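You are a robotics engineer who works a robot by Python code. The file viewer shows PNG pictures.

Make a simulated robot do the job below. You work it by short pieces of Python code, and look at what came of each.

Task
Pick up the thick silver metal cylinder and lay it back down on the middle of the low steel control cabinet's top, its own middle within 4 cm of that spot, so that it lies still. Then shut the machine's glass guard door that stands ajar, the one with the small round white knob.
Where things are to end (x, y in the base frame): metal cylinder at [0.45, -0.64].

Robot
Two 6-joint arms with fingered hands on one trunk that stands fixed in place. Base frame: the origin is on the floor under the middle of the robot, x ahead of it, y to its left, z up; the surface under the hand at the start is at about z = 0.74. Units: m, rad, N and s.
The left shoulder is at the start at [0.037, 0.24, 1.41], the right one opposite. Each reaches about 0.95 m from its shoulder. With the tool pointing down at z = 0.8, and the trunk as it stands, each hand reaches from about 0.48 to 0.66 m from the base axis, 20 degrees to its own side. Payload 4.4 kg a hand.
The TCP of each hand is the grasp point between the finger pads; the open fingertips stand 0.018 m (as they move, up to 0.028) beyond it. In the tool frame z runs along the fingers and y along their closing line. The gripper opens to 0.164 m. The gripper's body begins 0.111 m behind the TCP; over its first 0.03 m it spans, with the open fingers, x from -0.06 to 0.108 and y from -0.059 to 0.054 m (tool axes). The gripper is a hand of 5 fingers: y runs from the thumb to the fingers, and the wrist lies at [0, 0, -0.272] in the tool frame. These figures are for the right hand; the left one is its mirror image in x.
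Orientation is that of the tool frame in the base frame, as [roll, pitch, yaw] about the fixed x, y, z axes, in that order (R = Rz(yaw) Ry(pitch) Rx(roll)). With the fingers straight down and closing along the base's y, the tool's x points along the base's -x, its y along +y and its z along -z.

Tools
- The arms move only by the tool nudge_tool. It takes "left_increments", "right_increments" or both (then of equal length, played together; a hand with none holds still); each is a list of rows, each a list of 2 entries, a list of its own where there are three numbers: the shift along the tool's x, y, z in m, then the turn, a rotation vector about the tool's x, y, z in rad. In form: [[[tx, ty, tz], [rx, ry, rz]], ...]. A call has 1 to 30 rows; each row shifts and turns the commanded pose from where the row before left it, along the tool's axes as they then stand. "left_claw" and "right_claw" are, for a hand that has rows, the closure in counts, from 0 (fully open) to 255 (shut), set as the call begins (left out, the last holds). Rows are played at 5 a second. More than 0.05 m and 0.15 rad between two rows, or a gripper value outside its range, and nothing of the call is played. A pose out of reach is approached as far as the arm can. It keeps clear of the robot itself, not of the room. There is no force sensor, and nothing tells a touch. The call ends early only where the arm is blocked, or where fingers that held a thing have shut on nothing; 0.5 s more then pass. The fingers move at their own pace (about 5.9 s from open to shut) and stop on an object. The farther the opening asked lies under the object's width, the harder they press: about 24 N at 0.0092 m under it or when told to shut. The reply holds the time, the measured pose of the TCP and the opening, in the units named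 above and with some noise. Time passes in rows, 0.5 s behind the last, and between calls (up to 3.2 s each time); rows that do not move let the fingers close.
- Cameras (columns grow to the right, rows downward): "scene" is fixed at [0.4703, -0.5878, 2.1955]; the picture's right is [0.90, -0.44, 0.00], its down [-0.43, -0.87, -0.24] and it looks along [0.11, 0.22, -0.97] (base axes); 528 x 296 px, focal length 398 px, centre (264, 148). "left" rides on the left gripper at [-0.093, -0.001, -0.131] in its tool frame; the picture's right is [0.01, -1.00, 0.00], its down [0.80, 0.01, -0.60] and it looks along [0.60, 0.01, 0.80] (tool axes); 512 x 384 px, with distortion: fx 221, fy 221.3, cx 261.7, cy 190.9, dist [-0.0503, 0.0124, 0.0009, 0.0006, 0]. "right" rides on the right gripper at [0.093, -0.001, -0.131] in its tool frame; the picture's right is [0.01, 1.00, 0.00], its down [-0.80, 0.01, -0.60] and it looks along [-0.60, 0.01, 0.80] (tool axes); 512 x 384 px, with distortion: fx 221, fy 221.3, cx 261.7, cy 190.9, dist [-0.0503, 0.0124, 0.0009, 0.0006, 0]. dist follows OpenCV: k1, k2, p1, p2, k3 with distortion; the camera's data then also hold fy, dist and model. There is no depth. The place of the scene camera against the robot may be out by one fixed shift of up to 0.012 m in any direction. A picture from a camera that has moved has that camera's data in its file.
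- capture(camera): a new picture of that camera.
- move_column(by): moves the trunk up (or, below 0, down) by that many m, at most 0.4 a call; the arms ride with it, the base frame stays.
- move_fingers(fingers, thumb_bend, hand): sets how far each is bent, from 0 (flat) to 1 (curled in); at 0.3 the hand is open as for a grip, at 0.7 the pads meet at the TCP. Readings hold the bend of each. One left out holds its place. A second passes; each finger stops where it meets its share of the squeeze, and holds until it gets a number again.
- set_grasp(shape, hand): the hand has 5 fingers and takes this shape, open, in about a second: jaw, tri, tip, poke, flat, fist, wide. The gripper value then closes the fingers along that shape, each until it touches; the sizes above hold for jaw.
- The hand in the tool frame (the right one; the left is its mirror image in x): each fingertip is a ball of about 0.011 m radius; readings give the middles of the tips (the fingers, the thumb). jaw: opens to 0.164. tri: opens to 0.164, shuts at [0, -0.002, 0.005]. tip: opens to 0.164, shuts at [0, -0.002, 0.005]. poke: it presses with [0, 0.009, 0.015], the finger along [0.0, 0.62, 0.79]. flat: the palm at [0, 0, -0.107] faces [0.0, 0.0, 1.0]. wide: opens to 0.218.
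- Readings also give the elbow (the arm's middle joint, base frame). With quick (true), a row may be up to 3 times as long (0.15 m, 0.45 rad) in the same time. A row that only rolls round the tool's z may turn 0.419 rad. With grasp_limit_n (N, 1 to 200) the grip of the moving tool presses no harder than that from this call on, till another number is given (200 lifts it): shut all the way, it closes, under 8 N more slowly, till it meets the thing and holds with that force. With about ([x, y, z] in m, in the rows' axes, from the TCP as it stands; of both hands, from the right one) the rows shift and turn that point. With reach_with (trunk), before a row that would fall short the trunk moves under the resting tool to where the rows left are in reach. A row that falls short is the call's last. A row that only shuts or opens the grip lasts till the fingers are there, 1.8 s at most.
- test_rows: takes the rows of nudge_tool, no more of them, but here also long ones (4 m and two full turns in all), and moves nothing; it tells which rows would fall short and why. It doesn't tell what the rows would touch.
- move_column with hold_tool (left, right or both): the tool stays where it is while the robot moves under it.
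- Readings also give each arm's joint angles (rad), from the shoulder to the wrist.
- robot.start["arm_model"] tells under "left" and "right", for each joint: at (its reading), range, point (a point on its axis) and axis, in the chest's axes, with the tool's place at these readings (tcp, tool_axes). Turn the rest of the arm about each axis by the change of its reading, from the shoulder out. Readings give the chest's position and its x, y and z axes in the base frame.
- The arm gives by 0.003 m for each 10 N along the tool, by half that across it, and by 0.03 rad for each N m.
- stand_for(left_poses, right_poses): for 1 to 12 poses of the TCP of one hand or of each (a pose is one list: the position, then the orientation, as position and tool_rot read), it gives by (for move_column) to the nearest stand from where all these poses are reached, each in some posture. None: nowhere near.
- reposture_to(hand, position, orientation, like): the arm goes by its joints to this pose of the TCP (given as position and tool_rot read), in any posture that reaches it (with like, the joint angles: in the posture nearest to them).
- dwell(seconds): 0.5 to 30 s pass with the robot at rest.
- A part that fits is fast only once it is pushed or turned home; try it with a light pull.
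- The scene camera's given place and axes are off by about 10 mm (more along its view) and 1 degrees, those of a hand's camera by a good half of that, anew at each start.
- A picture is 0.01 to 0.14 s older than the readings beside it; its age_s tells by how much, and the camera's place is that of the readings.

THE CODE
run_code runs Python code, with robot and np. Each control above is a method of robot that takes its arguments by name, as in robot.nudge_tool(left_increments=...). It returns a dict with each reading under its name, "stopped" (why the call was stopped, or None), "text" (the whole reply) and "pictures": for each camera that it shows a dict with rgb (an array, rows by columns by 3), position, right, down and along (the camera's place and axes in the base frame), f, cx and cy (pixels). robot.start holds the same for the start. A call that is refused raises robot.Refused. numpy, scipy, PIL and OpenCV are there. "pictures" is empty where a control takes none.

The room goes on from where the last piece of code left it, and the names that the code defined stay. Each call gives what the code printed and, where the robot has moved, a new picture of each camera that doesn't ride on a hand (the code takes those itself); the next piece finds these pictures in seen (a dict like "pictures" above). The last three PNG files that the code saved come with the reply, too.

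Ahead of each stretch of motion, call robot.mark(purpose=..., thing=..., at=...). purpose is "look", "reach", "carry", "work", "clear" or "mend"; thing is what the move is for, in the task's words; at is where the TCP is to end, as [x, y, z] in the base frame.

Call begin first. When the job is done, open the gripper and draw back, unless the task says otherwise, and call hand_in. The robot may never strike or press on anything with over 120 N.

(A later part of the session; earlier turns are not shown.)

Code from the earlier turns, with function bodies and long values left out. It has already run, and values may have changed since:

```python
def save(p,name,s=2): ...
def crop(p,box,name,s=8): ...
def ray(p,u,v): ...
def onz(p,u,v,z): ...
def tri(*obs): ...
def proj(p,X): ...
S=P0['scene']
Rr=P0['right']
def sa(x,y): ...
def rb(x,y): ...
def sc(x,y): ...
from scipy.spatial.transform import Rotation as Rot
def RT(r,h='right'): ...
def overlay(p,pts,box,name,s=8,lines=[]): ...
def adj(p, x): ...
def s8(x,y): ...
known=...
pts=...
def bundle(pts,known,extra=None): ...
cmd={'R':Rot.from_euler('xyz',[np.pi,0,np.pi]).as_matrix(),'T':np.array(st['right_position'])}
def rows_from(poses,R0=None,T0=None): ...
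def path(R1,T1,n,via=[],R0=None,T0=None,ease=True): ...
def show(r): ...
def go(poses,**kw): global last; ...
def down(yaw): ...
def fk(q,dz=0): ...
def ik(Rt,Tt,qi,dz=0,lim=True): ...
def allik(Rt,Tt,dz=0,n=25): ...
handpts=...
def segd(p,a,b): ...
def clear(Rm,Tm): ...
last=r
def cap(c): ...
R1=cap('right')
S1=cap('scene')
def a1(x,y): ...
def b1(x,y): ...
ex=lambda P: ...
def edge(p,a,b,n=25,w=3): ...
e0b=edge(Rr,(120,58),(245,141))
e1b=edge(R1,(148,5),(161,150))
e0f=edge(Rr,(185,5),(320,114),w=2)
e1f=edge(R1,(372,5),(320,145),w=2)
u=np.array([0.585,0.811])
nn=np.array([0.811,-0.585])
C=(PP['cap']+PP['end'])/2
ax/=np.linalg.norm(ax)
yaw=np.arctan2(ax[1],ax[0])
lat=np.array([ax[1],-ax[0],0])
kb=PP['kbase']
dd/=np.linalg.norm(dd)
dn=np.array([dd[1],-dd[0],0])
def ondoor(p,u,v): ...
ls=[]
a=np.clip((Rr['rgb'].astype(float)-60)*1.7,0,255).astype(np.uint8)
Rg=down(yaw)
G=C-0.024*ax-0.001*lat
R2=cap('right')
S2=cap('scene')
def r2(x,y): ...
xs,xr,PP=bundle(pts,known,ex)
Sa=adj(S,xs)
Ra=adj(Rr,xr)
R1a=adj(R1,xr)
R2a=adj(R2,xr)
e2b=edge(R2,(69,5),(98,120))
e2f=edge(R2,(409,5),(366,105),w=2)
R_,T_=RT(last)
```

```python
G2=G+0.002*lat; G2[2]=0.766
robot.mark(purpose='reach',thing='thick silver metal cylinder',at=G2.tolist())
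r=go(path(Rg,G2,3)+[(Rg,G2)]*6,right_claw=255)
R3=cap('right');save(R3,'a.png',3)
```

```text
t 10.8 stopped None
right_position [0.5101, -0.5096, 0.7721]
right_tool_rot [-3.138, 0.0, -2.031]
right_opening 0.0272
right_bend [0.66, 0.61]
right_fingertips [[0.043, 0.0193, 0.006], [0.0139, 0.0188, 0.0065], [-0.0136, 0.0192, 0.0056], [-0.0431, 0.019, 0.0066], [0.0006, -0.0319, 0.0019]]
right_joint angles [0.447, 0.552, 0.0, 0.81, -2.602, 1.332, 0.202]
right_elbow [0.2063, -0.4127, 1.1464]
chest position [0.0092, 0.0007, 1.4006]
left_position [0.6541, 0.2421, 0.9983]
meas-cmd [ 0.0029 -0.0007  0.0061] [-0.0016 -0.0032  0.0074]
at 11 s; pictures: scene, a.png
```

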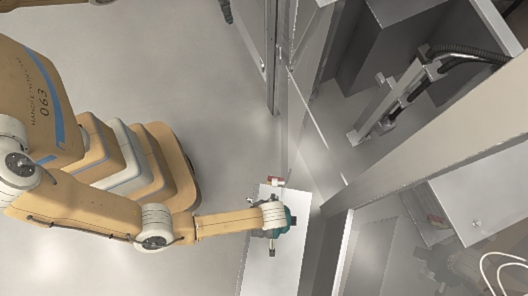

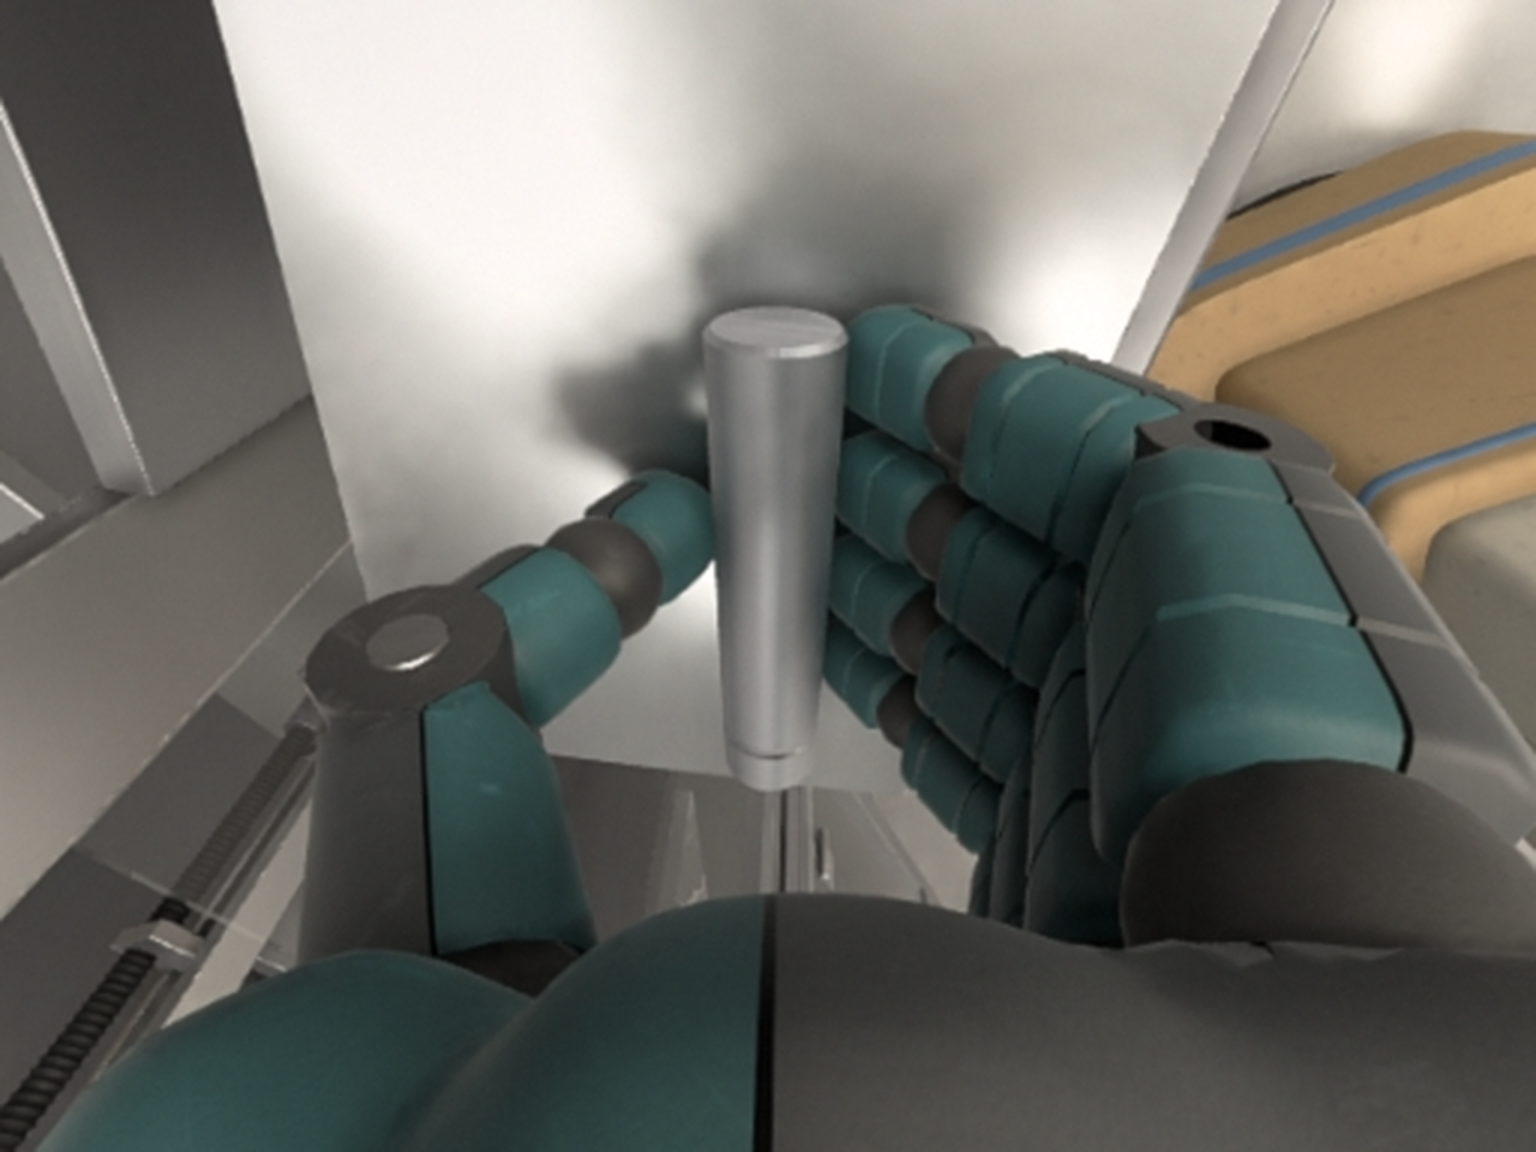

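```python
cin=np.array([-0.022,-0.005,0]); Pl=np.array([0.45,-0.64,0.773])-Rg@cin; print(Pl)
robot.mark(purpose='carry',thing='thick silver metal cylinder',at=Pl.tolist())
ps=path(Rg,Pl+[0,0,0.035],16,via=[G2+[0,0,0.105]-0.01*ax,Pl+[0,0,0.11]])
print(max(p[1][2] for p in ps))
r=go(ps)
R4=cap('right');save(R4,'a.png',3)
```

```text
[ 0.4356 -0.6574  0.773 ]
0.8560069507645331
t 15.2 stopped None
right_position [0.4358, -0.6571, 0.8082]
right_tool_rot [3.14, -0.002, -2.034]
right_opening 0.0269
right_bend [0.66, 0.61]
right_fingertips [[0.0436, 0.0199, 0.0064], [0.0149, 0.019, 0.0057], [-0.0142, 0.0199, 0.0061], [-0.0432, 0.0194, 0.0053], [-0.0003, -0.0297, 0.0023]]
right_joint angles [0.358, 0.81, 0.0, 0.74, -2.342, 1.316, -0.023]
right_elbow [0.1635, -0.4886, 1.19]
chest position [0.0088, -0.0044, 1.4022]
left_position [0.6544, 0.2417, 0.9985]
meas-cmd [0.0002 0.0003 0.0002] [-0.0011  0.0023  0.0044]
at 15 s; pictures: scene, a.png
```

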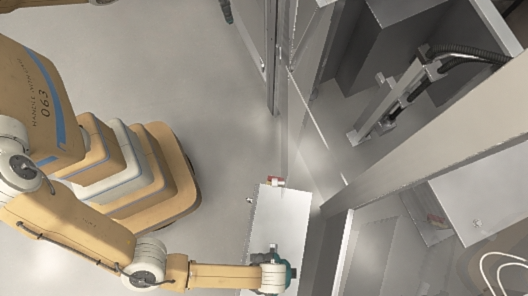

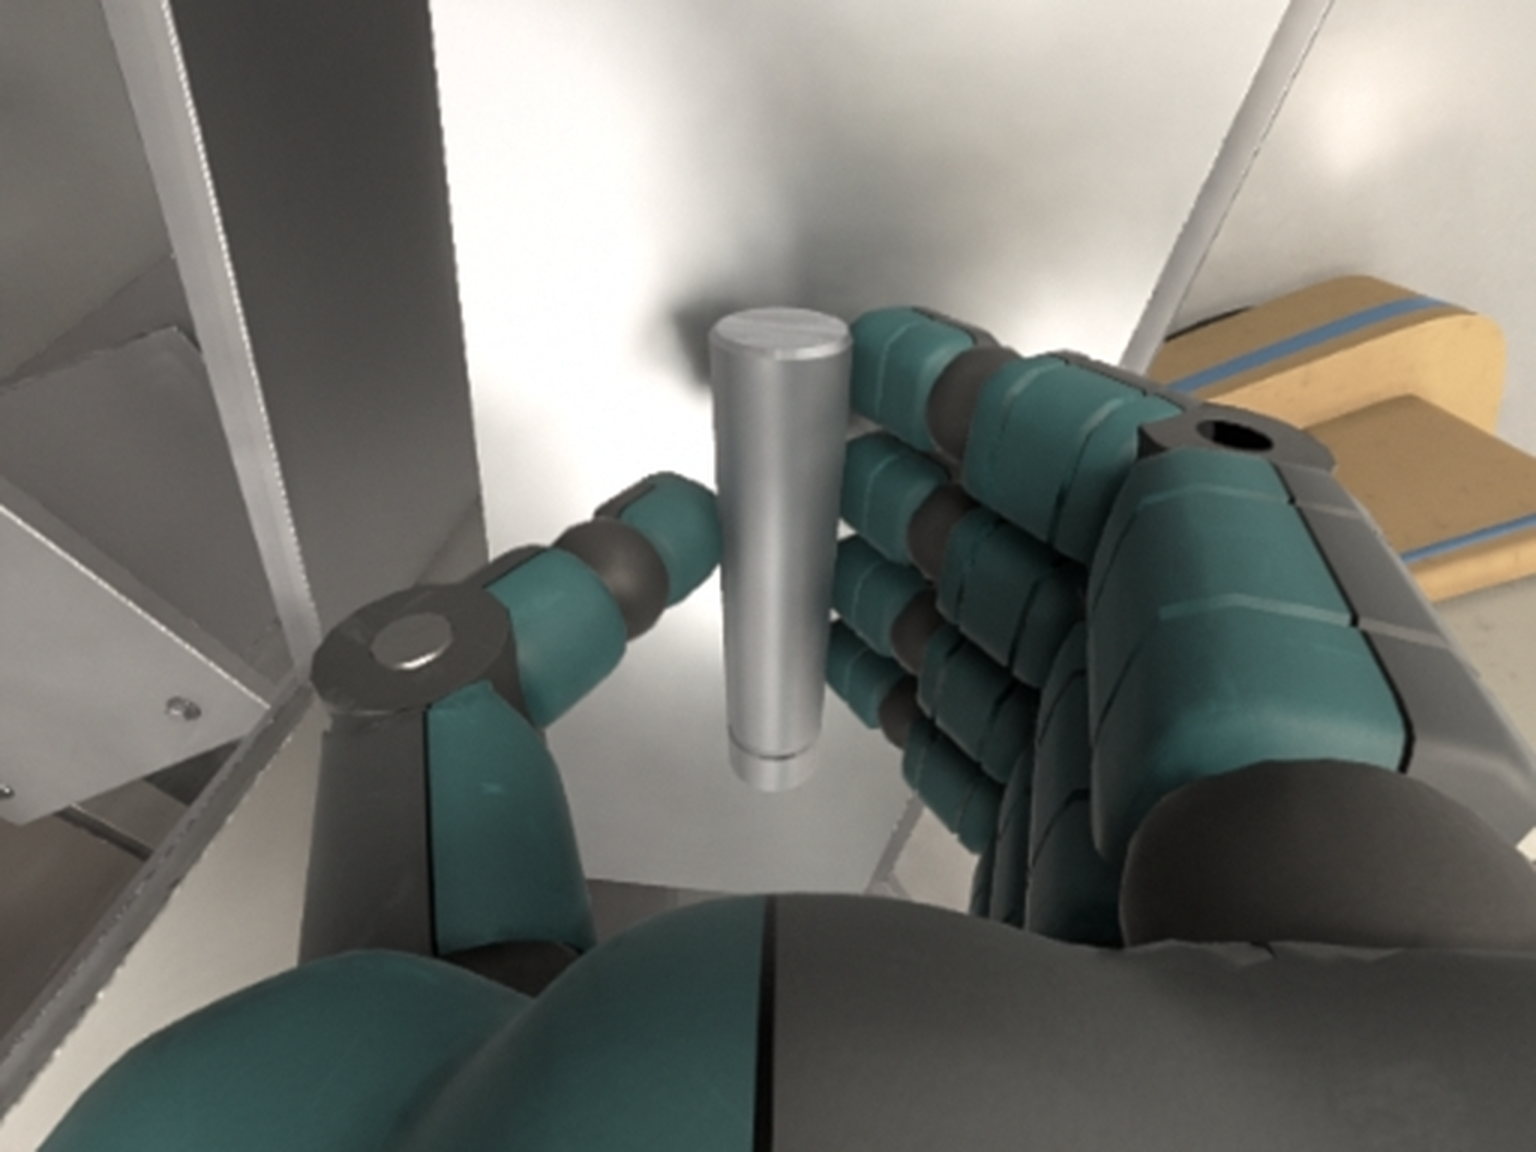

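```python
Pl[2]=0.7718
robot.mark(purpose='carry',thing='thick silver metal cylinder',at=Pl.tolist())
r=go(path(Rg,Pl,7))
R5=cap('right');save(R5,'a.png',2)
if r['stopped'] is None and r['right_position'][2]<0.775:
    robot.mark(purpose='clear',thing='thick silver metal cylinder',at=(Pl+[0,0,0.002]).tolist())
    r=go([(Rg,Pl),(Rg,Pl),(Rg,Pl+[0,0,0.001]),(Rg,Pl+[0,0,0.002])],right_claw=178)
    R6=cap('right');save(R6,'b.png',2)
```

```text
t 17.7 stopped None
right_position [0.4355, -0.6583, 0.7719]
right_tool_rot [3.14, -0.002, -2.034]
right_opening 0.0257
right_bend [0.66, 0.62]
right_fingertips [[0.0436, 0.0199, 0.0064], [0.0149, 0.019, 0.0057], [-0.0142, 0.0199, 0.0061], [-0.0432, 0.0194, 0.0053], [0.0001, -0.0301, 0.0024]]
right_joint angles [0.45, 0.757, 0.0, 0.497, -2.374, 1.189, -0.131]
right_elbow [0.1946, -0.4696, 1.1912]
chest position [0.009, -0.0041, 1.4022]
left_position [0.6544, 0.2416, 0.9984]
meas-cmd [-0.0001 -0.0009  0.0001] [-0.0011  0.0023  0.0044]
t 19.9 stopped None
right_position [0.4359, -0.6576, 0.7732]
right_tool_rot [3.14, 0.0, -2.034]
right_opening 0.0484
right_bend [0.58, 0.58]
right_fingertips [[0.0432, 0.0357, 0.0072], [0.0141, 0.0356, 0.0069], [-0.0137, 0.0359, 0.0072], [-0.0428, 0.036, 0.0067], [0.0004, -0.0384, 0.0028]]
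right_joint angles [0.454, 0.759, 0.0, 0.494, -2.374, 1.192, -0.133]
right_elbow [0.196, -0.4716, 1.191]
chest position [0.0088, -0.0039, 1.4022]
left_position [0.6544, 0.2415, 0.9985]
meas-cmd [ 0.0003 -0.0002 -0.0006] [0.0007 0.0014 0.0044]
at 20 s; pictures: scene, a.png, b.png
```

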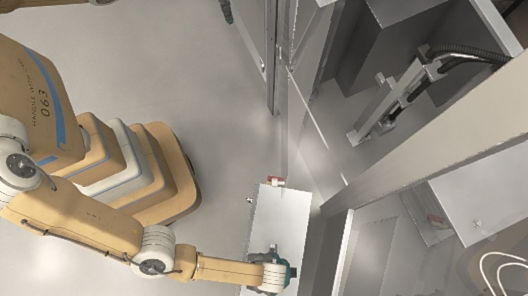

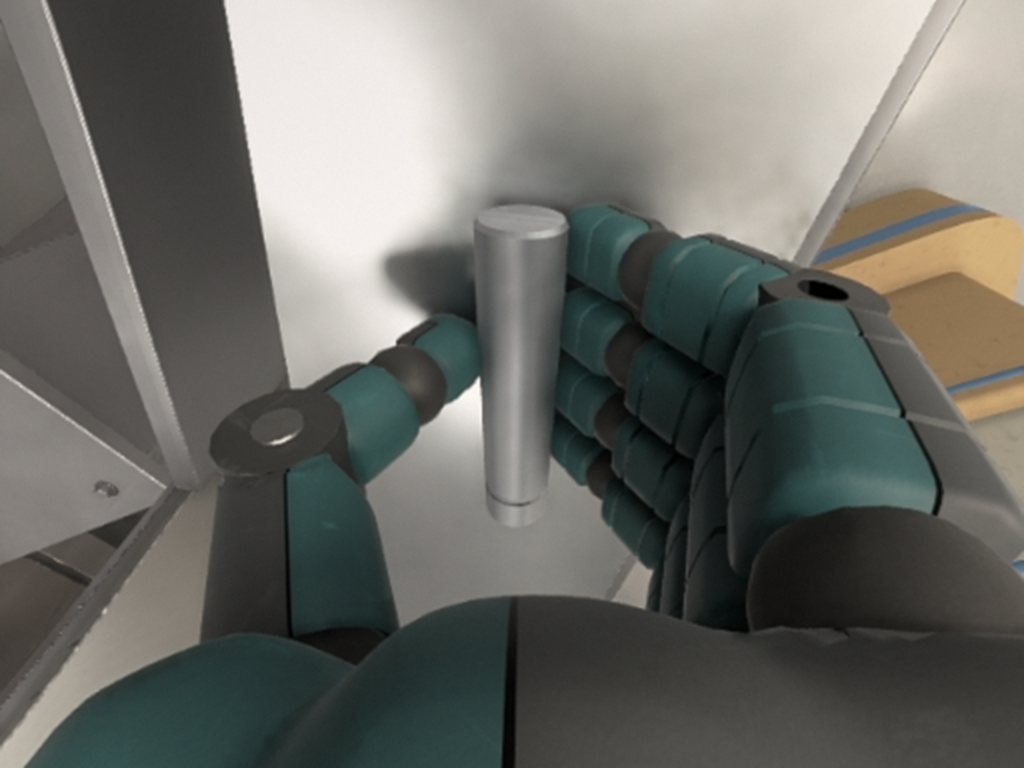

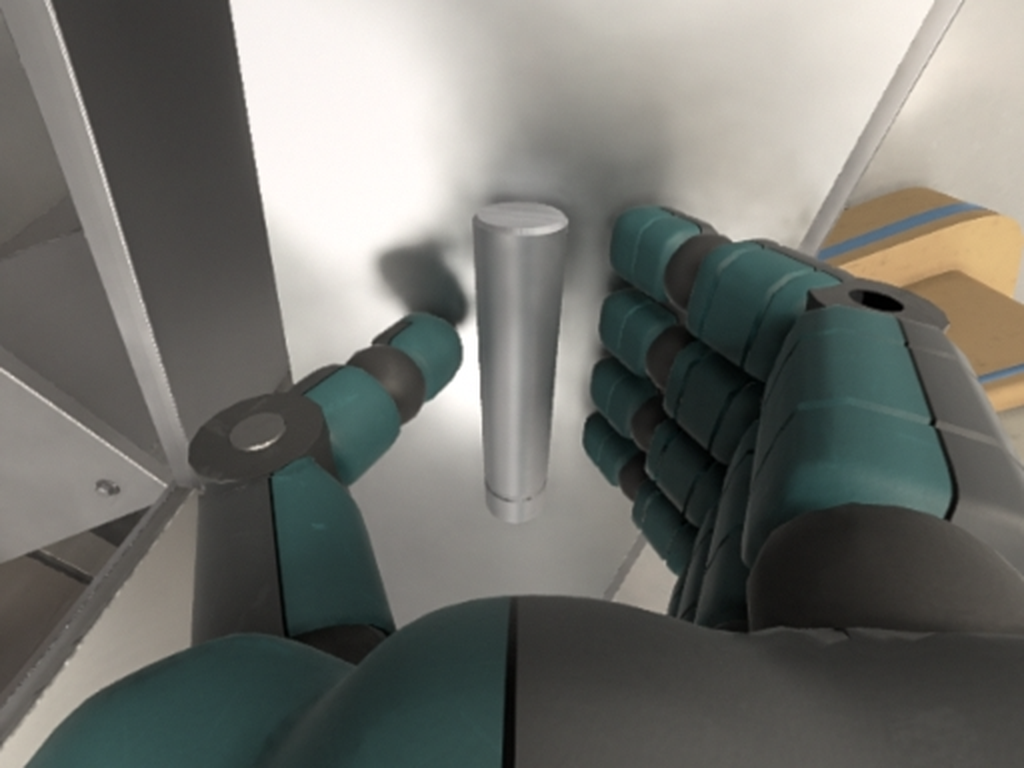

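```python
def plane(p,a,b):
    o,d1=ray(p,*a);_,d2=ray(p,*b);n=np.cross(d1,d2);n/=np.linalg.norm(n);return n,n@o
def line2(p1,p2,ys):
    return [np.linalg.solve(np.array([p1[0],p2[0],[0,1,0]]),[p1[1],p2[1],y]) for y in ys]
f5=lambda x,y:(250+x/5-.5,100+y/5-.5)
print('door bottom',line2(plane(Ra,f5(312,235),f5(620,390)),plane(Sa,sc(205,600)[1:],sc(206,880)[1:]),[-0.45,-0.2,0.03]))
print('panel top',line2(plane(Ra,f5(400,520),f5(560,521)),plane(Sa,sc(232,330)[1:],sc(535,925)[1:]),[-0.45,-0.2,0.03]))
print('panel bottom',line2(plane(Ra,f5(350,182),f5(570,185)),plane(Sa,sc(290,745)[1:],sc(425,1010)[1:]),[-0.45,-0.2,0.03]))
print('post foot L',tri((Ra,*f5(548,110)),(Sa,*sc(165,580)[1:])),tri((Ra,*f5(612,110)),(Sa,*sc(135,530)[1:])))
def line2z(p1,p2,zs): return [np.linalg.solve(np.array([p1[0],p2[0],[0,0,1]]),[p1[1],p2[1],z]) for z in zs]
print('post R edge',line2z(plane(Ra,(269.5,160),(274,295)),plane(Sa,(319.5,207),(527,48.5)),[0.3,1.1]))
crop(S1,(255,20,315,130),'a.png',10)
R7=cap('right');print('diff',np.abs(R7['rgb'].astype(int)-R6['rgb'])[100:260,235:285].mean())
overlay(Sa,[],(240,0,400,210),'b.png',5,[([.79,.03,.8],[.79,-.5,.8]),([.79,.03,0],[.79,.03,1.2]),([.79,.03,.82],[.567,-.46,.82]),([.79,-.5,0],[.79,-.5,1.6])])
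```

```text
door bottom [array([ 0.5689, -0.45  ,  0.7904]), array([ 0.6884, -0.2   ,  0.795 ]), array([0.7982, 0.03  , 0.7992])]
panel top [array([ 0.7971, -0.45  ,  0.7982]), array([ 0.8024, -0.2   ,  0.7895]), array([0.8074, 0.03  , 0.7816])]
panel bottom [array([ 0.7906, -0.45  ,  0.2568]), array([ 0.7912, -0.2   ,  0.2501]), array([0.7916, 0.03  , 0.2439])]
post foot L (array([0.7906, 0.0657, 0.0104]), [0.003731354860659674, 0.0037313548606595984]) (array([0.779 , 0.1278, 0.0418]), [0.00043972357457016905, 0.0004397235745701487])
post R edge [array([ 0.8255, -0.5053,  0.3   ]), array([ 0.8211, -0.5082,  1.1   ])]
diff 2.222583333333333
at 20 s; pictures: a.png, b.png
```

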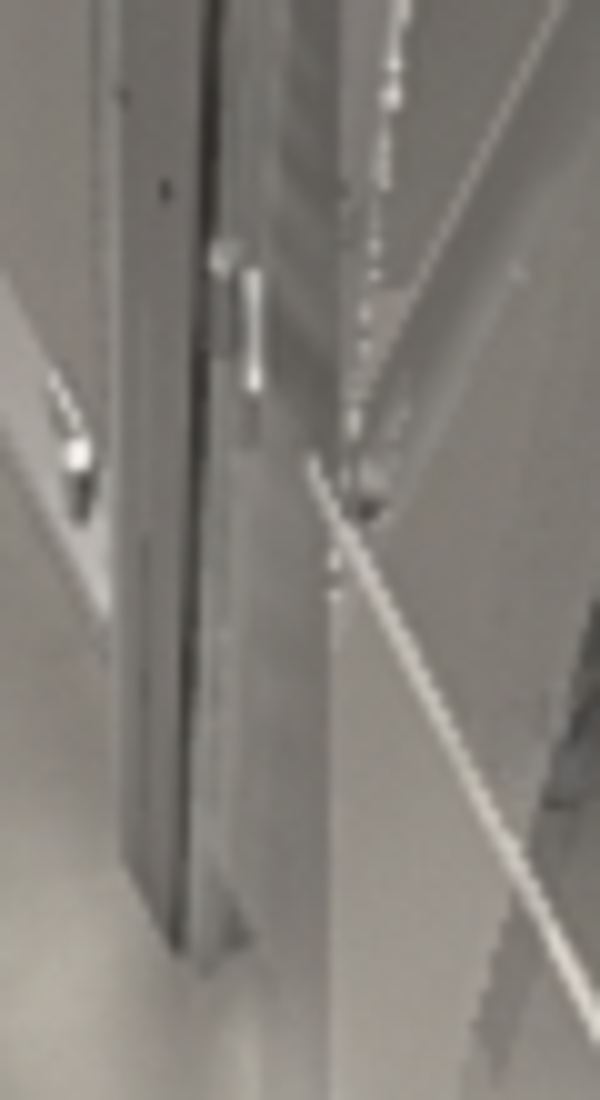

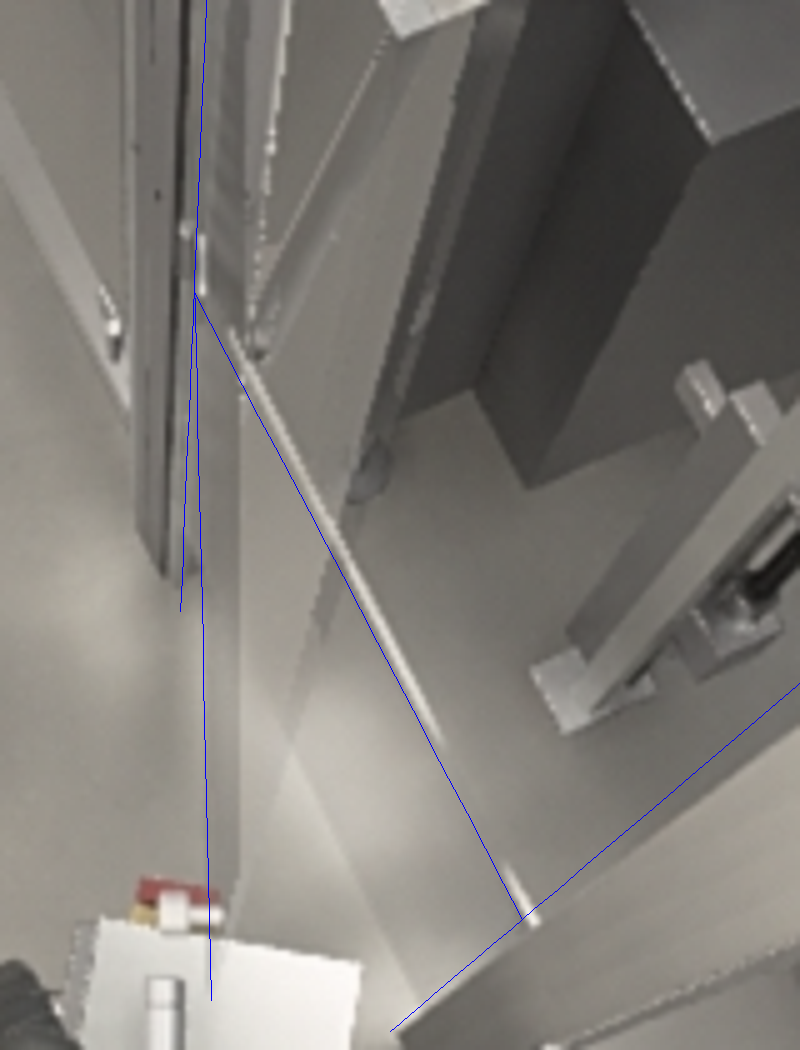

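```python
H=np.array([0.795,0.03]);KF=PP['kface'].copy();KF[2]=1.101;th0=np.radians(25.2)
def knob(th):
    d=Rot.from_euler('z',th0-th).apply(KF-np.r_[H,0]);return d+np.r_[H,0]
def nrm(th): return np.array([np.cos(th),-np.sin(th),0])
def Rpush(th,p):
    z=nrm(th)*np.sin(p)-np.array([0,0,np.cos(p)]);x=np.array([-np.sin(th),-np.cos(th),0]);return np.array([x,np.cross(z,x),z]).T
handpts[8]=[0,-0.085,-0.05]
for pd in [80,70]:
    pit=np.radians(pd)
    Pp=KF-nrm(th0)*0.06
    tr=path(Rpush(th0,pit),Pp,20,via=[cmd['T']+[0,0,0.17],Pp-nrm(th0)*0.07+[0,-0.03,-0.03]])
    # start turning only once the tips are above the cylinder
    rv=Rot.from_matrix(cmd['R'].T@Rpush(th0,pit)).as_rotvec()
    def sm(t): t=np.clip(t,0,1);return 0.3*t+0.7*(3*t*t-2*t**3)
    tr=[(cmd['R']@Rot.from_rotvec(rv*sm((i+1-3)/17)).as_matrix(),b) for i,(a,b) in enumerate(tr)]
    arc=[(Rpush(t,pit),knob(t)-nrm(t)*0.017) for t in np.linspace(th0,0,8)]
    q=np.array(last['right_joint angles'])
    print(pd)
    for a,b in tr+arc:
        q,e=ik(a,b,q)
        if pd==80: print(b,q.round(2),round(e,3),fk(q)[2][3].round(2),[float(c) for c in clear(a,b)])
    print(robot.test_rows(right_increments=rows_from(tr+arc))['text'])
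    if pd==80: tr80=tr
```

```text
80
[ 0.4356 -0.657   0.7851] [ 0.48  0.76  0.    0.47 -2.38  1.2  -0.14] 0.0 [ 0.2  -0.47  1.2 ] [0.16, 0.177, 0.099]
[ 0.4355 -0.6553  0.8006] [ 0.42  0.78  0.    0.61 -2.37  1.27 -0.07] 0.0 [ 0.19 -0.48  1.19] [0.159, 0.175, 0.1]
[ 0.4354 -0.6514  0.8196] [ 0.37  0.81  0.    0.75 -2.35  1.33 -0.01] 0.0 [ 0.17 -0.49  1.19] [0.156, 0.171, 0.103]
[ 0.4352 -0.6443  0.8414] [ 0.28  0.84  0.    0.94 -2.31  1.37  0.09] 0.0 [ 0.14 -0.5   1.19] [0.152, 0.165, 0.109]
[ 0.435  -0.6337  0.8653] [ 0.19  0.88  0.    1.14 -2.28  1.39  0.19] 0.0 [ 0.11 -0.51  1.19] [0.147, 0.157, 0.118]
[ 0.4349 -0.6191  0.8904] [ 0.09  0.93  0.    1.34 -2.26  1.37  0.31] 0.0 [ 0.08 -0.52  1.19] [0.137, 0.147, 0.131]
[ 0.435  -0.6009  0.9161] [ 0.    0.98  0.    1.53 -2.26  1.33  0.44] 0.0 [ 0.05 -0.54  1.21] [0.121, 0.138, 0.144]
[ 0.4354 -0.5795  0.9417] [-0.08  1.03  0.    1.71 -2.29  1.29  0.58] 0.0 [ 0.03 -0.55  1.22] [0.101, 0.12, 0.156]
[ 0.4364 -0.5558  0.9665] [-0.15  1.06  0.    1.87 -2.37  1.24  0.72] 0.0 [ 0.01 -0.55  1.23] [0.08, 0.101, 0.169]
[ 0.4381 -0.5308  0.9899] [-0.2   1.06  0.    2.02 -2.49  1.23  0.85] 0.0 [-0.   -0.55  1.23] [0.06, 0.076, 0.183]
[ 0.4406 -0.5059  1.0115] [-0.23  1.02  0.    2.15 -2.65  1.25  0.93] 0.0 [-0.02 -0.54  1.22] [0.046, 0.052, 0.198]
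[ 0.444  -0.4821  1.0309] [-0.25  0.92  0.    2.25 -2.83  1.28  0.95] 0.0 [-0.03 -0.52  1.19] [0.044, 0.029, 0.211]
[ 0.4484 -0.4607  1.0478] [-0.26  0.93  0.    2.31 -2.86  1.26  0.98] 0.019 [-0.03 -0.53  1.19] [0.051, 0.018, 0.223]
[ 0.4536 -0.4424  1.0622] [-0.26  0.97  0.    2.35 -2.86  1.24  1.02] 0.043 [-0.02 -0.53  1.2 ] [0.058, 0.026, 0.233]
[ 0.4595 -0.4279  1.0739] [-0.24  1.    0.    2.37 -2.86  1.23  1.04] 0.066 [-0.02 -0.54  1.21] [0.063, 0.039, 0.241]
[ 0.4659 -0.4172  1.0832] [-0.22  1.02  0.    2.38 -2.86  1.22  1.05] 0.087 [-0.01 -0.54  1.22] [0.066, 0.051, 0.246]
[ 0.4724 -0.4102  1.0903] [-0.2   1.03  0.    2.39 -2.86  1.2   1.05] 0.104 [-0.01 -0.55  1.22] [0.067, 0.059, 0.248]
[ 0.4786 -0.4062  1.0954] [-0.19  1.04  0.    2.38 -2.86  1.18  1.04] 0.119 [-0.   -0.55  1.22] [0.067, 0.064, 0.249]
[ 0.484  -0.4045  1.0989] [-0.17  1.04  0.    2.37 -2.86  1.15  1.03] 0.13 [ 0.   -0.55  1.22] [0.066, 0.067, 0.248]
[ 0.4881 -0.4041  1.101 ] [-0.17  1.04  0.    2.36 -2.86  1.13  1.02] 0.137 [ 0.01 -0.55  1.22] [0.064, 0.068, 0.247]
[ 0.527  -0.4224  1.101 ] [-0.12  0.98  0.    2.21 -2.86  1.    0.91] 0.128 [ 0.02 -0.54  1.2 ] [0.021, 0.051, 0.205]
[ 0.5559 -0.4383  1.101 ] [-0.1   0.9   0.    2.06 -2.86  0.78  0.78] 0.109 [ 0.02 -0.52  1.18] [0.008, 0.019, 0.168]
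[ 0.5858 -0.4524  1.101 ] [-0.07  0.84  0.    1.93 -2.86  0.6   0.66] 0.087 [ 0.03 -0.5   1.16] [0.008, 0.018, 0.133]
[ 0.6165 -0.4646  1.101 ] [-0.03  0.78  0.    1.81 -2.86  0.48  0.57] 0.063 [ 0.04 -0.49  1.15] [0.014, 0.047, 0.097]
[ 0.6479 -0.4748  1.101 ] [ 0.04  0.73  0.    1.71 -2.86  0.4   0.49] 0.039 [ 0.06 -0.48  1.14] [0.021, 0.031, 0.063]
[ 0.6799 -0.4831  1.101 ] [ 0.11  0.68  0.    1.61 -2.86  0.35  0.42] 0.014 [ 0.09 -0.46  1.13] [0.01, 0.009, 0.03]
[ 0.7123 -0.4893  1.101 ] [ 0.19  0.66  0.    1.49 -2.72  0.3   0.24] 0.0 [ 0.12 -0.46  1.13] [0.0, 0.009, 0.003]
[ 0.7451 -0.4935  1.101 ] [ 0.29  0.66  0.    1.32 -2.24  0.26 -0.26] 0.0 [ 0.15 -0.45  1.15] [0.009, 0.026, 0.011]
right hand would fall short: row 13, 14, 15, 16, 17, 18, 19 (row 13: joint 4 at its end (1 is at the shoulder); short by 0.019 m and 0.087 rad; another posture of the arm reaches the last pose; with reach_with the robot looks for a place from which the rows are in reach)
right fingertips at the last pose, as now bent (base frame): [[0.746, -0.537, 1.064], [0.746, -0.508, 1.064], [0.746, -0.48, 1.064], [0.746, -0.451, 1.064], [0.755, -0.494, 1.139]]
70
right hand would fall short: row 14, 15, 16, 17, 18, 19 (row 14: joint 4 at its end (1 is at the shoulder); short by 0.018 m and 0.07 rad; another posture of the arm reaches the last pose; with reach_with the robot looks for a place from which the rows are in reach)
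right fingertips at the last pose, as now bent (base frame): [[0.739, -0.537, 1.065], [0.739, -0.508, 1.065], [0.739, -0.48, 1.065], [0.739, -0.451, 1.065], [0.761, -0.494, 1.137]]
at 20 s; pictures: scene
```

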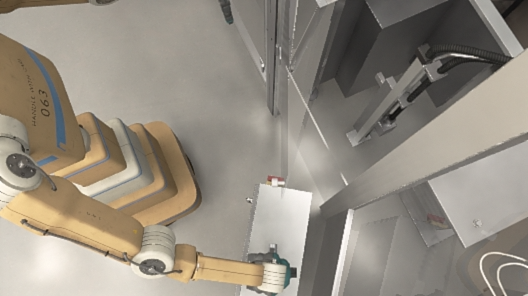

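```python
for pd in [45,60,70,80,90]:
  for hd in [25,15,5,-5,-15]:
    q=np.array([0,1.0,0,2.0,-2.3,1.0,0.5]);o=[]
    for s,(t,off) in zip([1,1,.5,0],[(th0,.055),(th0,.017),(th0/2,.017),(0,.012)]):
        h=np.radians(hd) if hd<0 else np.radians(hd)*s
        q,e=ik(Rpush(h,np.radians(pd)),knob(t)-nrm(t)*off,q,lim=False);o.append(q[3:].round(2).tolist())
    print(pd,hd,o)
```

```text
45 25 [[2.33, -2.97, 1.67, 0.73], [2.21, -2.93, 1.62, 0.72], [1.81, -2.63, 1.29, 0.46], [1.22, -2.42, 1.1, -0.06]]
45 15 [[2.33, -2.74, 1.47, 0.75], [2.21, -2.71, 1.44, 0.7], [1.79, -2.52, 1.23, 0.38], [1.22, -2.42, 1.1, -0.06]]
45 5 [[2.3, -2.54, 1.22, 0.72], [2.18, -2.51, 1.22, 0.62], [1.76, -2.41, 1.17, 0.28], [1.22, -2.42, 1.1, -0.06]]
45 -5 [[2.24, -2.36, 0.96, 0.6], [2.12, -2.3, 1.01, 0.46], [1.71, -2.25, 1.1, 0.11], [1.17, -2.31, 1.09, -0.19]]
45 -15 [[2.16, -2.12, 0.76, 0.36], [2.04, -2.06, 0.87, 0.19], [1.62, -2.02, 1.06, -0.16], [1.04, -2.11, 1.1, -0.48]]
60 25 [[2.37, -3.31, 1.32, 0.61], [2.26, -3.25, 1.31, 0.66], [1.89, -2.85, 0.98, 0.55], [1.34, -2.4, 0.77, -0.03]]
60 15 [[2.36, -3.07, 1.16, 0.7], [2.26, -3.03, 1.14, 0.7], [1.87, -2.72, 0.9, 0.47], [1.34, -2.4, 0.77, -0.03]]
60 5 [[2.33, -2.89, 0.92, 0.76], [2.22, -2.82, 0.9, 0.7], [1.83, -2.57, 0.82, 0.37], [1.34, -2.4, 0.77, -0.03]]
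60 -5 [[2.25, -2.73, 0.64, 0.75], [2.15, -2.6, 0.65, 0.58], [1.77, -2.32, 0.72, 0.15], [1.29, -2.22, 0.75, -0.22]]
60 -15 [[2.16, -2.44, 0.39, 0.51], [2.04, -2.2, 0.46, 0.22], [1.65, -1.91, 0.67, -0.27], [1.14, -1.88, 0.8, -0.61]]
70 25 [[2.33, -3.49, 1.01, 0.59], [2.23, -3.46, 1.03, 0.66], [1.88, -3.04, 0.76, 0.63], [1.35, -2.38, 0.52, -0.08]]
70 15 [[2.33, -3.28, 0.89, 0.67], [2.23, -3.24, 0.89, 0.7], [1.86, -2.9, 0.66, 0.55], [1.35, -2.38, 0.52, -0.08]]
70 5 [[2.29, -3.12, 0.7, 0.77], [2.19, -3.05, 0.68, 0.73], [1.82, -2.73, 0.57, 0.43], [1.35, -2.38, 0.52, -0.08]]
70 -5 [[2.21, -2.98, 0.45, 0.8], [2.11, -2.82, 0.44, 0.65], [1.76, -2.37, 0.46, 0.12], [1.29, -2.11, 0.51, -0.34]]
70 -15 [[2.11, -2.61, 0.2, 0.51], [2.0, -2.21, 0.25, 0.1], [1.63, -1.73, 0.45, -0.5], [1.13, -1.63, 0.61, -0.84]]
80 25 [[2.25, -3.71, 0.69, 0.68], [2.16, -3.69, 0.74, 0.76], [1.83, -3.31, 0.52, 0.78], [1.3, -2.22, 0.26, -0.28]]
80 15 [[2.25, -3.51, 0.6, 0.75], [2.16, -3.49, 0.62, 0.79], [1.8, -3.16, 0.42, 0.69], [1.3, -2.22, 0.26, -0.28]]
80 5 [[2.21, -3.38, 0.44, 0.85], [2.12, -3.32, 0.44, 0.84], [1.77, -2.94, 0.32, 0.53], [1.3, -2.22, 0.26, -0.28]]
80 -5 [[2.13, -3.31, 0.23, 0.95], [2.04, -3.1, 0.22, 0.77], [1.7, -2.29, 0.22, -0.05], [1.24, -1.74, 0.3, -0.75]]
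80 -15 [[2.03, -1.39, 0.02, -0.87], [1.93, -1.34, 0.09, -0.9], [1.56, -1.24, 0.31, -1.06], [1.06, -1.2, 0.51, -1.28]]
90 25 [[2.13, -4.13, 0.44, 1.05], [2.05, -4.09, 0.5, 1.09], [1.73, -3.86, 0.3, 1.22], [1.19, -3.91, -0.13, 1.36]]
90 15 [[2.13, -3.97, 0.34, 1.11], [2.05, -3.94, 0.37, 1.15], [1.7, -3.81, 0.2, 1.24], [1.19, -3.91, -0.13, 1.36]]
90 5 [[2.09, -4.02, 0.22, 1.36], [2.01, -3.95, 0.22, 1.34], [1.67, -3.78, 0.09, 1.28], [1.19, -3.91, -0.13, 1.36]]
90 -5 [[2.02, -4.9, 0.1, 2.41], [1.93, -4.95, 0.07, 2.49], [1.59, -3.68, -0.09, 1.25], [1.12, -3.88, -0.26, 1.35]]
90 -15 [[1.92, -3.03, -0.22, 0.66], [1.82, -3.24, -0.23, 0.88], [1.46, -3.68, -0.35, 1.31], [0.92, -3.85, -0.56, 1.33]]
at 20 s; pictures: none, as the robot has not moved
```

```python
def Rpoke(hd,pd=70):
    h=np.radians(hd);p=np.radians(pd)
    z=np.array([np.cos(h)*np.sin(p),np.sin(h)*np.sin(p),-np.cos(p)]);y=np.array([np.sin(h),-np.cos(h),0]);return np.array([np.cross(y,z),y,z]).T
hp=np.array([[x,y,z] for x in np.linspace(-.077,.064,5) for y in np.linspace(-.085,.09,5) for z in (-.04,-.08,-.12,-.17)]+[[x,y,.018] for x in(-.055,0,.055) for y in(-.05,.05)]+[[.11,0,-.13]]+[[x,y,z] for x in(-.04,.04) for y in(-.04,.04) for z in(-.22,-.3)])
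def clear2(Rm,Tm):
    P=Tm+hp@Rm.T
    return np.round([min(segd(p[:2],np.array([.56,-.47]),H) for p in P),min(np.linalg.norm(p-KF) for p in P),min(segd(p[:2],np.array([.79,-.58]),np.array([.45,-1.05])) for p in P),P[:,2].min()],3)
Rk=Rpoke(15);Pp=KF-nrm(th0)*0.06
N=24
tr=path(Rk,Pp,N,via=[cmd['T']+[0,0,0.2],Pp-nrm(th0)*0.13+[0,-0.05,-0.03]])
rv=Rot.from_matrix(cmd['R'].T@Rk).as_rotvec();print(np.linalg.norm(rv))
def sm(t): t=np.clip(t,0,1);return 0.55*t+0.45*(3*t*t-2*t**3)
tr=[(cmd['R']@Rot.from_rotvec(rv*sm((i+1-3)/(N-3))).as_matrix(),b) for i,(a,b) in enumerate(tr)]
arc=[(Rpoke(15+7*(1-t/th0)),knob(t)-nrm(t)*0.017) for t in np.linspace(th0,-0.01,6)]
q=np.array(last['right_joint angles'])
for a,b in tr+arc:
    q,e=ik(a,b,q);print(b,q.round(2),round(e,3),fk(q)[2][3].round(2),clear2(a,b))
print(np.linalg.norm(np.array(rows_from(tr)),axis=2).max(0))
print(robot.test_rows(right_increments=rows_from(tr+arc))['text'])
```

```text
2.4593643104252125
[ 0.4356 -0.6571  0.7844] [ 0.48  0.76  0.    0.46 -2.38  1.2  -0.14] 0.0 [ 0.2  -0.47  1.2 ] [0.147 0.214 0.148 0.766]
[ 0.4353 -0.6561  0.7984] [ 0.43  0.78  0.    0.59 -2.37  1.26 -0.08] 0.0 [ 0.19 -0.48  1.19] [0.146 0.213 0.149 0.78 ]
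[ 0.4347 -0.6536  0.8152] [ 0.38  0.8   0.    0.71 -2.35  1.32 -0.03] 0.0 [ 0.17 -0.49  1.19] [0.144 0.207 0.151 0.797]
[ 0.4337 -0.6492  0.8342] [ 0.28  0.83  0.    0.92 -2.34  1.35  0.02] 0.0 [ 0.14 -0.5   1.18] [0.135 0.192 0.153 0.813]
[ 0.4322 -0.6425  0.8548] [ 0.2   0.87  0.    1.11 -2.33  1.37  0.06] 0.0 [ 0.11 -0.51  1.18] [0.121 0.171 0.158 0.83 ]
[ 0.4303 -0.6332  0.8765] [ 0.11  0.9   0.    1.28 -2.33  1.37  0.09] 0.0 [ 0.09 -0.52  1.19] [0.103 0.145 0.165 0.848]
[ 0.428  -0.6211  0.8986] [ 0.03  0.94  0.    1.45 -2.34  1.36  0.11] 0.0 [ 0.06 -0.53  1.2 ] [0.09  0.118 0.176 0.865]
[ 0.4255 -0.6064  0.9207] [-0.04  0.98  0.    1.61 -2.35  1.33  0.13] 0.0 [ 0.04 -0.54  1.21] [0.079 0.099 0.19  0.883]
[ 0.4229 -0.5893  0.9423] [-0.12  1.03  0.    1.76 -2.38  1.3   0.14] 0.0 [ 0.02 -0.55  1.22] [0.073 0.096 0.207 0.899]
[ 0.4206 -0.5702  0.9631] [-0.19  1.07  0.    1.89 -2.43  1.25  0.16] 0.0 [ 0.   -0.55  1.23] [0.08  0.097 0.227 0.915]
[ 0.4188 -0.5498  0.9828] [-0.25  1.11  0.    2.02 -2.49  1.21  0.16] 0.0 [-0.02 -0.56  1.24] [0.09  0.102 0.245 0.93 ]
[ 0.4177 -0.5287  1.0011] [-0.31  1.13  0.    2.12 -2.57  1.16  0.16] 0.0 [-0.03 -0.56  1.26] [0.093 0.097 0.261 0.944]
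[ 0.4178 -0.5077  1.0179] [-0.36  1.15  0.    2.21 -2.66  1.11  0.13] 0.0 [-0.04 -0.56  1.26] [0.088 0.088 0.278 0.957]
[ 0.4191 -0.4874  1.033 ] [-0.41  1.15  0.    2.28 -2.76  1.06  0.09] 0.0 [-0.05 -0.56  1.27] [0.081 0.084 0.294 0.969]
[ 0.4219 -0.4686  1.0464] [-0.45  1.14  0.    2.33 -2.84  1.    0.02] 0.0 [-0.06 -0.56  1.27] [0.074 0.071 0.31  0.981]
[ 0.4263 -0.4518  1.0581] [-0.46  1.15  0.    2.35 -2.86  0.94 -0.06] 0.008 [-0.06 -0.56  1.27] [0.076 0.057 0.314 0.991]
[ 0.4321 -0.4375  1.0681] [-0.45  1.15  0.    2.35 -2.86  0.87 -0.18] 0.016 [-0.06 -0.56  1.27] [0.084 0.055 0.313 1.   ]
[ 0.4393 -0.4258  1.0765] [-0.45  1.13  0.    2.33 -2.86  0.79 -0.3 ] 0.021 [-0.06 -0.56  1.26] [0.09  0.062 0.311 1.009]
[ 0.4475 -0.417   1.0835] [-0.45  1.11  0.    2.31 -2.86  0.68 -0.43] 0.022 [-0.07 -0.56  1.26] [0.079 0.073 0.308 1.017]
[ 0.4564 -0.4107  1.0891] [-0.45  1.1   0.    2.27 -2.86  0.57 -0.55] 0.019 [-0.07 -0.55  1.25] [0.065 0.064 0.304 1.023]
[ 0.4655 -0.4068  1.0935] [-0.46  1.1   0.    2.23 -2.86  0.45 -0.64] 0.014 [-0.07 -0.55  1.26] [0.053 0.054 0.299 1.028]
[ 0.4742 -0.4048  1.0969] [-0.47  1.12  0.    2.2  -2.86  0.35 -0.71] 0.007 [-0.07 -0.56  1.26] [0.045 0.048 0.294 1.034]
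[ 0.4819 -0.404   1.0993] [-0.48  1.15  0.    2.16 -2.85  0.26 -0.76] 0.0 [-0.07 -0.56  1.27] [0.038 0.04  0.29  1.038]
[ 0.4881 -0.4041  1.101 ] [-0.46  1.15  0.    2.12 -2.67  0.2  -0.99] 0.0 [-0.06 -0.56  1.27] [0.034 0.032 0.286 1.042]
[ 0.527  -0.4224  1.101 ] [-0.33  1.09  0.    2.   -2.21  0.25 -1.47] 0.0 [-0.04 -0.55  1.24] [0.005 0.04  0.244 1.042]
[ 0.5687 -0.4446  1.101 ] [-0.19  1.05  0.    1.84 -1.79  0.32 -1.92] 0.0 [-0.   -0.55  1.22] [0.009 0.028 0.197 1.042]
[ 0.6123 -0.4631  1.101 ] [-0.04  0.99  0.    1.66 -1.58  0.44 -2.18] 0.0 [ 0.04 -0.54  1.21] [0.004 0.022 0.149 1.042]
[ 0.6573 -0.4775  1.101 ] [ 0.13  0.92  0.    1.47 -1.49  0.55 -2.36] 0.0 [ 0.09 -0.52  1.19] [0.001 0.012 0.103 1.042]
[ 0.7035 -0.4878  1.101 ] [ 0.3   0.86  0.    1.24 -1.44  0.66 -2.52] 0.0 [ 0.15 -0.5   1.19] [0.004 0.027 0.058 1.042]
[ 0.7503 -0.4939  1.101 ] [ 0.49  0.8   0.    0.96 -1.4   0.76 -2.69] 0.0 [ 0.21 -0.48  1.21] [0.01  0.057 0.015 1.042]
[0.0284 0.1434]
right hand would fall short: row 16, 17, 18, 19, 21 (row 16: joint 4 at its end (1 is at the shoulder); short by 0.007 m and 0.052 rad; another posture of the arm reaches the last pose; with reach_with the robot looks for a place from which the rows are in reach)
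right fingertips at the last pose, as now bent (base frame): [[0.784, -0.519, 1.139], [0.775, -0.523, 1.112], [0.766, -0.526, 1.085], [0.757, -0.53, 1.058], [0.738, -0.457, 1.1]]
at 20 s; pictures: scene
```

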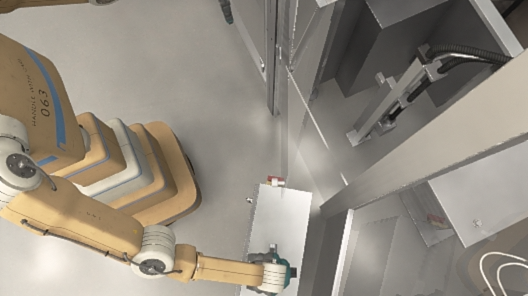

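```python
def Reul(hd,pd,ro): return Rot.from_euler('ZYZ',np.radians([hd,-pd,ro])).as_matrix()@down(0)
print(np.abs(Reul(18,66,180)-Rpoke(18,66)).max())
Rk=Rpoke(18,66);Pp=KF-nrm(th0)*0.065
N=24
tr=path(Rk,Pp,N,via=[cmd['T']+[0,0,0.2],Pp-nrm(th0)*0.10+[0,-0.06,-0.03]])
ro0=np.degrees(yaw)-18
tr=[(Reul(18,66*s,ro0+(180-ro0)*s),b) for s,b in [(sm((i+1-3)/(N-3)),b) for i,(a,b) in enumerate(tr)]]
arc=[(Rpoke(18,66),knob(t)-nrm(t)*0.017) for t in np.linspace(th0,-0.03,6)]
q=np.array(last['right_joint angles'])
for a,b in tr+arc:
    q,e=ik(a,b,q);print(b,q.round(2),round(e,3),clear2(a,b))
print(np.linalg.norm(np.array(rows_from(tr)),axis=2).max(0))
print(robot.test_rows(right_increments=rows_from(tr+arc))['text'])
```

```text
1.942890293094024e-16
[ 0.4356 -0.6572  0.7844] [ 0.48  0.76  0.    0.46 -2.38  1.2  -0.14] 0.0 [0.147 0.214 0.148 0.766]
[ 0.4354 -0.6562  0.7984] [ 0.43  0.78  0.    0.59 -2.37  1.26 -0.08] 0.0 [0.146 0.213 0.149 0.78 ]
[ 0.435  -0.6539  0.8152] [ 0.38  0.8   0.    0.71 -2.35  1.32 -0.03] 0.0 [0.144 0.207 0.15  0.797]
[ 0.4344 -0.6498  0.8342] [ 0.31  0.84  0.    0.86 -2.29  1.35 -0.04] 0.0 [0.139 0.197 0.151 0.814]
[ 0.4335 -0.6436  0.8548] [ 0.24  0.89  0.    1.   -2.22  1.37 -0.06] 0.0 [0.13  0.182 0.153 0.832]
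[ 0.4322 -0.635   0.8765] [ 0.16  0.93  0.    1.13 -2.14  1.36 -0.09] 0.0 [0.115 0.164 0.157 0.85 ]
[ 0.4308 -0.6237  0.8986] [ 0.09  0.99  0.    1.26 -2.06  1.34 -0.13] 0.0 [0.1   0.146 0.164 0.869]
[ 0.4293 -0.6099  0.9207] [ 0.02  1.05  0.    1.38 -1.98  1.29 -0.18] 0.0 [0.088 0.132 0.174 0.889]
[ 0.4278 -0.5939  0.9423] [-0.06  1.12  0.    1.49 -1.9   1.22 -0.23] 0.0 [0.083 0.118 0.188 0.908]
[ 0.4266 -0.5759  0.9631] [-0.14  1.2   0.    1.6  -1.82  1.12 -0.28] 0.0 [0.089 0.107 0.204 0.928]
[ 0.4258 -0.5564  0.9828] [-0.23  1.28  0.    1.71 -1.76  1.   -0.35] 0.0 [0.095 0.104 0.223 0.945]
[ 0.4257 -0.5362  1.0011] [-0.31  1.37  0.    1.8  -1.72  0.86 -0.42] 0.0 [0.093 0.1   0.244 0.958]
[ 0.4263 -0.5158  1.0179] [-0.4   1.46  0.    1.89 -1.69  0.7  -0.48] 0.0 [0.083 0.092 0.265 0.969]
[ 0.428  -0.4959  1.033 ] [-0.48  1.55  0.    1.96 -1.7   0.54 -0.53] 0.0 [0.067 0.082 0.281 0.979]
[ 0.4307 -0.4771  1.0464] [-0.55  1.63  0.    2.02 -1.77  0.38 -0.54] 0.0 [0.06  0.064 0.29  0.987]
[ 0.4345 -0.46    1.0581] [-0.6   1.68  0.    2.07 -1.95  0.26 -0.46] 0.0 [0.064 0.046 0.291 0.995]
[ 0.4394 -0.445   1.0681] [-0.62  1.69  0.    2.11 -2.23  0.21 -0.31] 0.0 [0.074 0.044 0.292 1.002]
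[ 0.4453 -0.4324  1.0765] [-0.61  1.64  0.    2.14 -2.44  0.2  -0.27] 0.0 [0.072 0.054 0.292 1.009]
[ 0.4519 -0.4222  1.0835] [-0.58  1.57  0.    2.15 -2.52  0.21 -0.36] 0.0 [0.058 0.063 0.291 1.016]
[ 0.459  -0.4145  1.0891] [-0.55  1.49  0.    2.16 -2.54  0.22 -0.51] 0.0 [0.048 0.048 0.289 1.022]
[ 0.4661 -0.4089  1.0935] [-0.52  1.42  0.    2.16 -2.53  0.23 -0.69] 0.0 [0.042 0.04  0.288 1.028]
[ 0.4728 -0.4053  1.0969] [-0.5   1.35  0.    2.15 -2.5   0.22 -0.85] 0.0 [0.039 0.038 0.287 1.034]
[ 0.4788 -0.4031  1.0993] [-0.48  1.3   0.    2.14 -2.47  0.21 -1.01] 0.0 [0.037 0.04  0.286 1.039]
[ 0.4835 -0.402   1.101 ] [-0.47  1.25  0.    2.12 -2.44  0.2  -1.15] 0.0 [0.036 0.032 0.286 1.043]
[ 0.527  -0.4224  1.101 ] [-0.31  1.16  0.    1.99 -1.98  0.3  -1.64] 0.0 [0.004 0.039 0.239 1.043]
[ 0.5706 -0.4455  1.101 ] [-0.16  1.08  0.    1.83 -1.77  0.41 -1.9 ] 0.0 [0.007 0.027 0.19  1.043]
[ 0.6162 -0.4645  1.101 ] [ 0.    1.    0.    1.66 -1.69  0.52 -2.06] 0.0 [0.002 0.027 0.142 1.043]
[ 0.6634 -0.4791  1.101 ] [ 0.16  0.93  0.    1.48 -1.66  0.61 -2.19] 0.0 [0.    0.011 0.095 1.043]
[ 0.7117 -0.4892  1.101 ] [ 0.33  0.86  0.    1.27 -1.65  0.69 -2.31] 0.0 [0.005 0.031 0.05  1.043]
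[ 0.7608 -0.4947  1.101 ] [ 0.51  0.79  0.    1.02 -1.64  0.73 -2.46] 0.0 [0.003 0.044 0.007 1.043]
[0.0277 0.1527]
every row is in reach
right fingertips at the last pose, as now bent (base frame): [[0.795, -0.522, 1.138], [0.783, -0.525, 1.111], [0.773, -0.529, 1.086], [0.761, -0.532, 1.059], [0.751, -0.457, 1.1]]
at 20 s; pictures: scene
```

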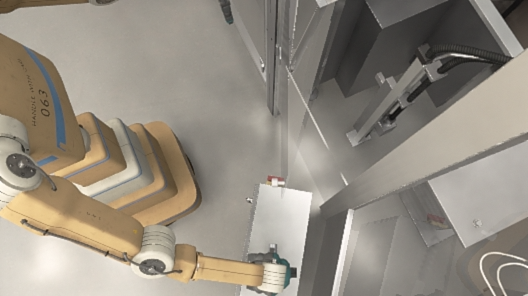

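```python
N=26
tr=path(Rk,Pp,N,via=[cmd['T']+[0,0,0.2],Pp-nrm(th0)*0.10+[0,-0.06,-0.03]])
rv=Rot.from_matrix(cmd['R'].T@Rk).as_rotvec()
def mix(s):
    A=Reul(18,66*s,ro0+(180-ro0)*s);B=cmd['R']@Rot.from_rotvec(rv*s).as_matrix()
    return A@Rot.from_rotvec(0.5*Rot.from_matrix(A.T@B).as_rotvec()).as_matrix()
tr=[(mix(sm((i+1-3)/(N-3))),b) for i,(a,b) in enumerate(tr)]
q=np.array(last['right_joint angles']);Q=[];CL=[]
for a,b in tr:
    q,e=ik(a,b,q);Q.append(q);CL.append(clear2(a,b))
print(np.min(Q,0),np.max(Q,0),np.min(CL,0),np.linalg.norm(np.array(rows_from(tr)),axis=2).max(0))
tt=robot.test_rows(right_increments=rows_from(tr))['text'];print(tt)
if 'every row is in reach' in tt and np.min(CL,0)[:3].min()>0.028:
    robot.mark(purpose='reach',thing='small round white knob of the glass guard door',at=Pp.tolist())
    r=go(tr)
    if r['stopped'] is None:
        last=robot.set_grasp(shape='poke',hand='right');show(last)
    R8=cap('right');S8=cap('scene');save(R8,'a.png',3);save(S8,'b.png',3)
```

```text
[-0.5738  0.7609  0.      0.4492 -2.823   0.1993 -1.1513] [ 0.4864  1.5444  0.      2.2373 -2.0909  1.357   0.0397] [0.036 0.032 0.148 0.765] [0.0255 0.1365]
every row is in reach
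right fingertips at the last pose, as now bent (base frame): [[0.518, -0.429, 1.138], [0.506, -0.432, 1.111], [0.495, -0.436, 1.086], [0.484, -0.44, 1.059], [0.474, -0.364, 1.1]]
t 26.1 stopped None
right_position [0.4844, -0.4017, 1.1012]
right_tool_rot [-3.136, -1.15, 0.315]
right_opening 0.0484
right_bend [0.58, 0.58]
right_fingertips [[0.0432, 0.0357, 0.0072], [0.0141, 0.0356, 0.0069], [-0.0137, 0.0359, 0.0072], [-0.0428, 0.036, 0.0067], [0.0004, -0.0384, 0.0028]]
right_joint angles [-0.49, 1.29, 0.0, 2.145, -2.581, 0.178, -0.986]
right_elbow [-0.0564, -0.5786, 1.3139]
chest position [0.0086, -0.0029, 1.4004]
left_position [0.6542, 0.2417, 0.9985]
meas-cmd [0.0009 0.0003 0.0002] [0.0016 0.0025 0.0059]
t 27.7 stopped None
right_position [0.4842, -0.4022, 1.1011]
right_tool_rot [-3.135, -1.15, 0.313]
right_opening 0.0
right_bend [0.64, 0.8]
right_fingertips [[0.0435, 0.0286, -0.012], [0.0139, 0.0293, -0.0125], [-0.0142, 0.0288, -0.0122], [-0.0425, 0.0291, -0.012], [0.0, 0.0173, -0.013]]
right_joint angles [-0.49, 1.285, 0.0, 2.143, -2.573, 0.18, -0.997]
right_elbow [-0.0531, -0.5754, 1.3147]
chest position [0.0085, -0.003, 1.4004]
left_position [0.6542, 0.2415, 0.9985]
meas-cmd [ 0.0007 -0.0002  0.0001] [0.002  0.0027 0.0049]
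at 28 s; pictures: scene, a.png, b.png
```

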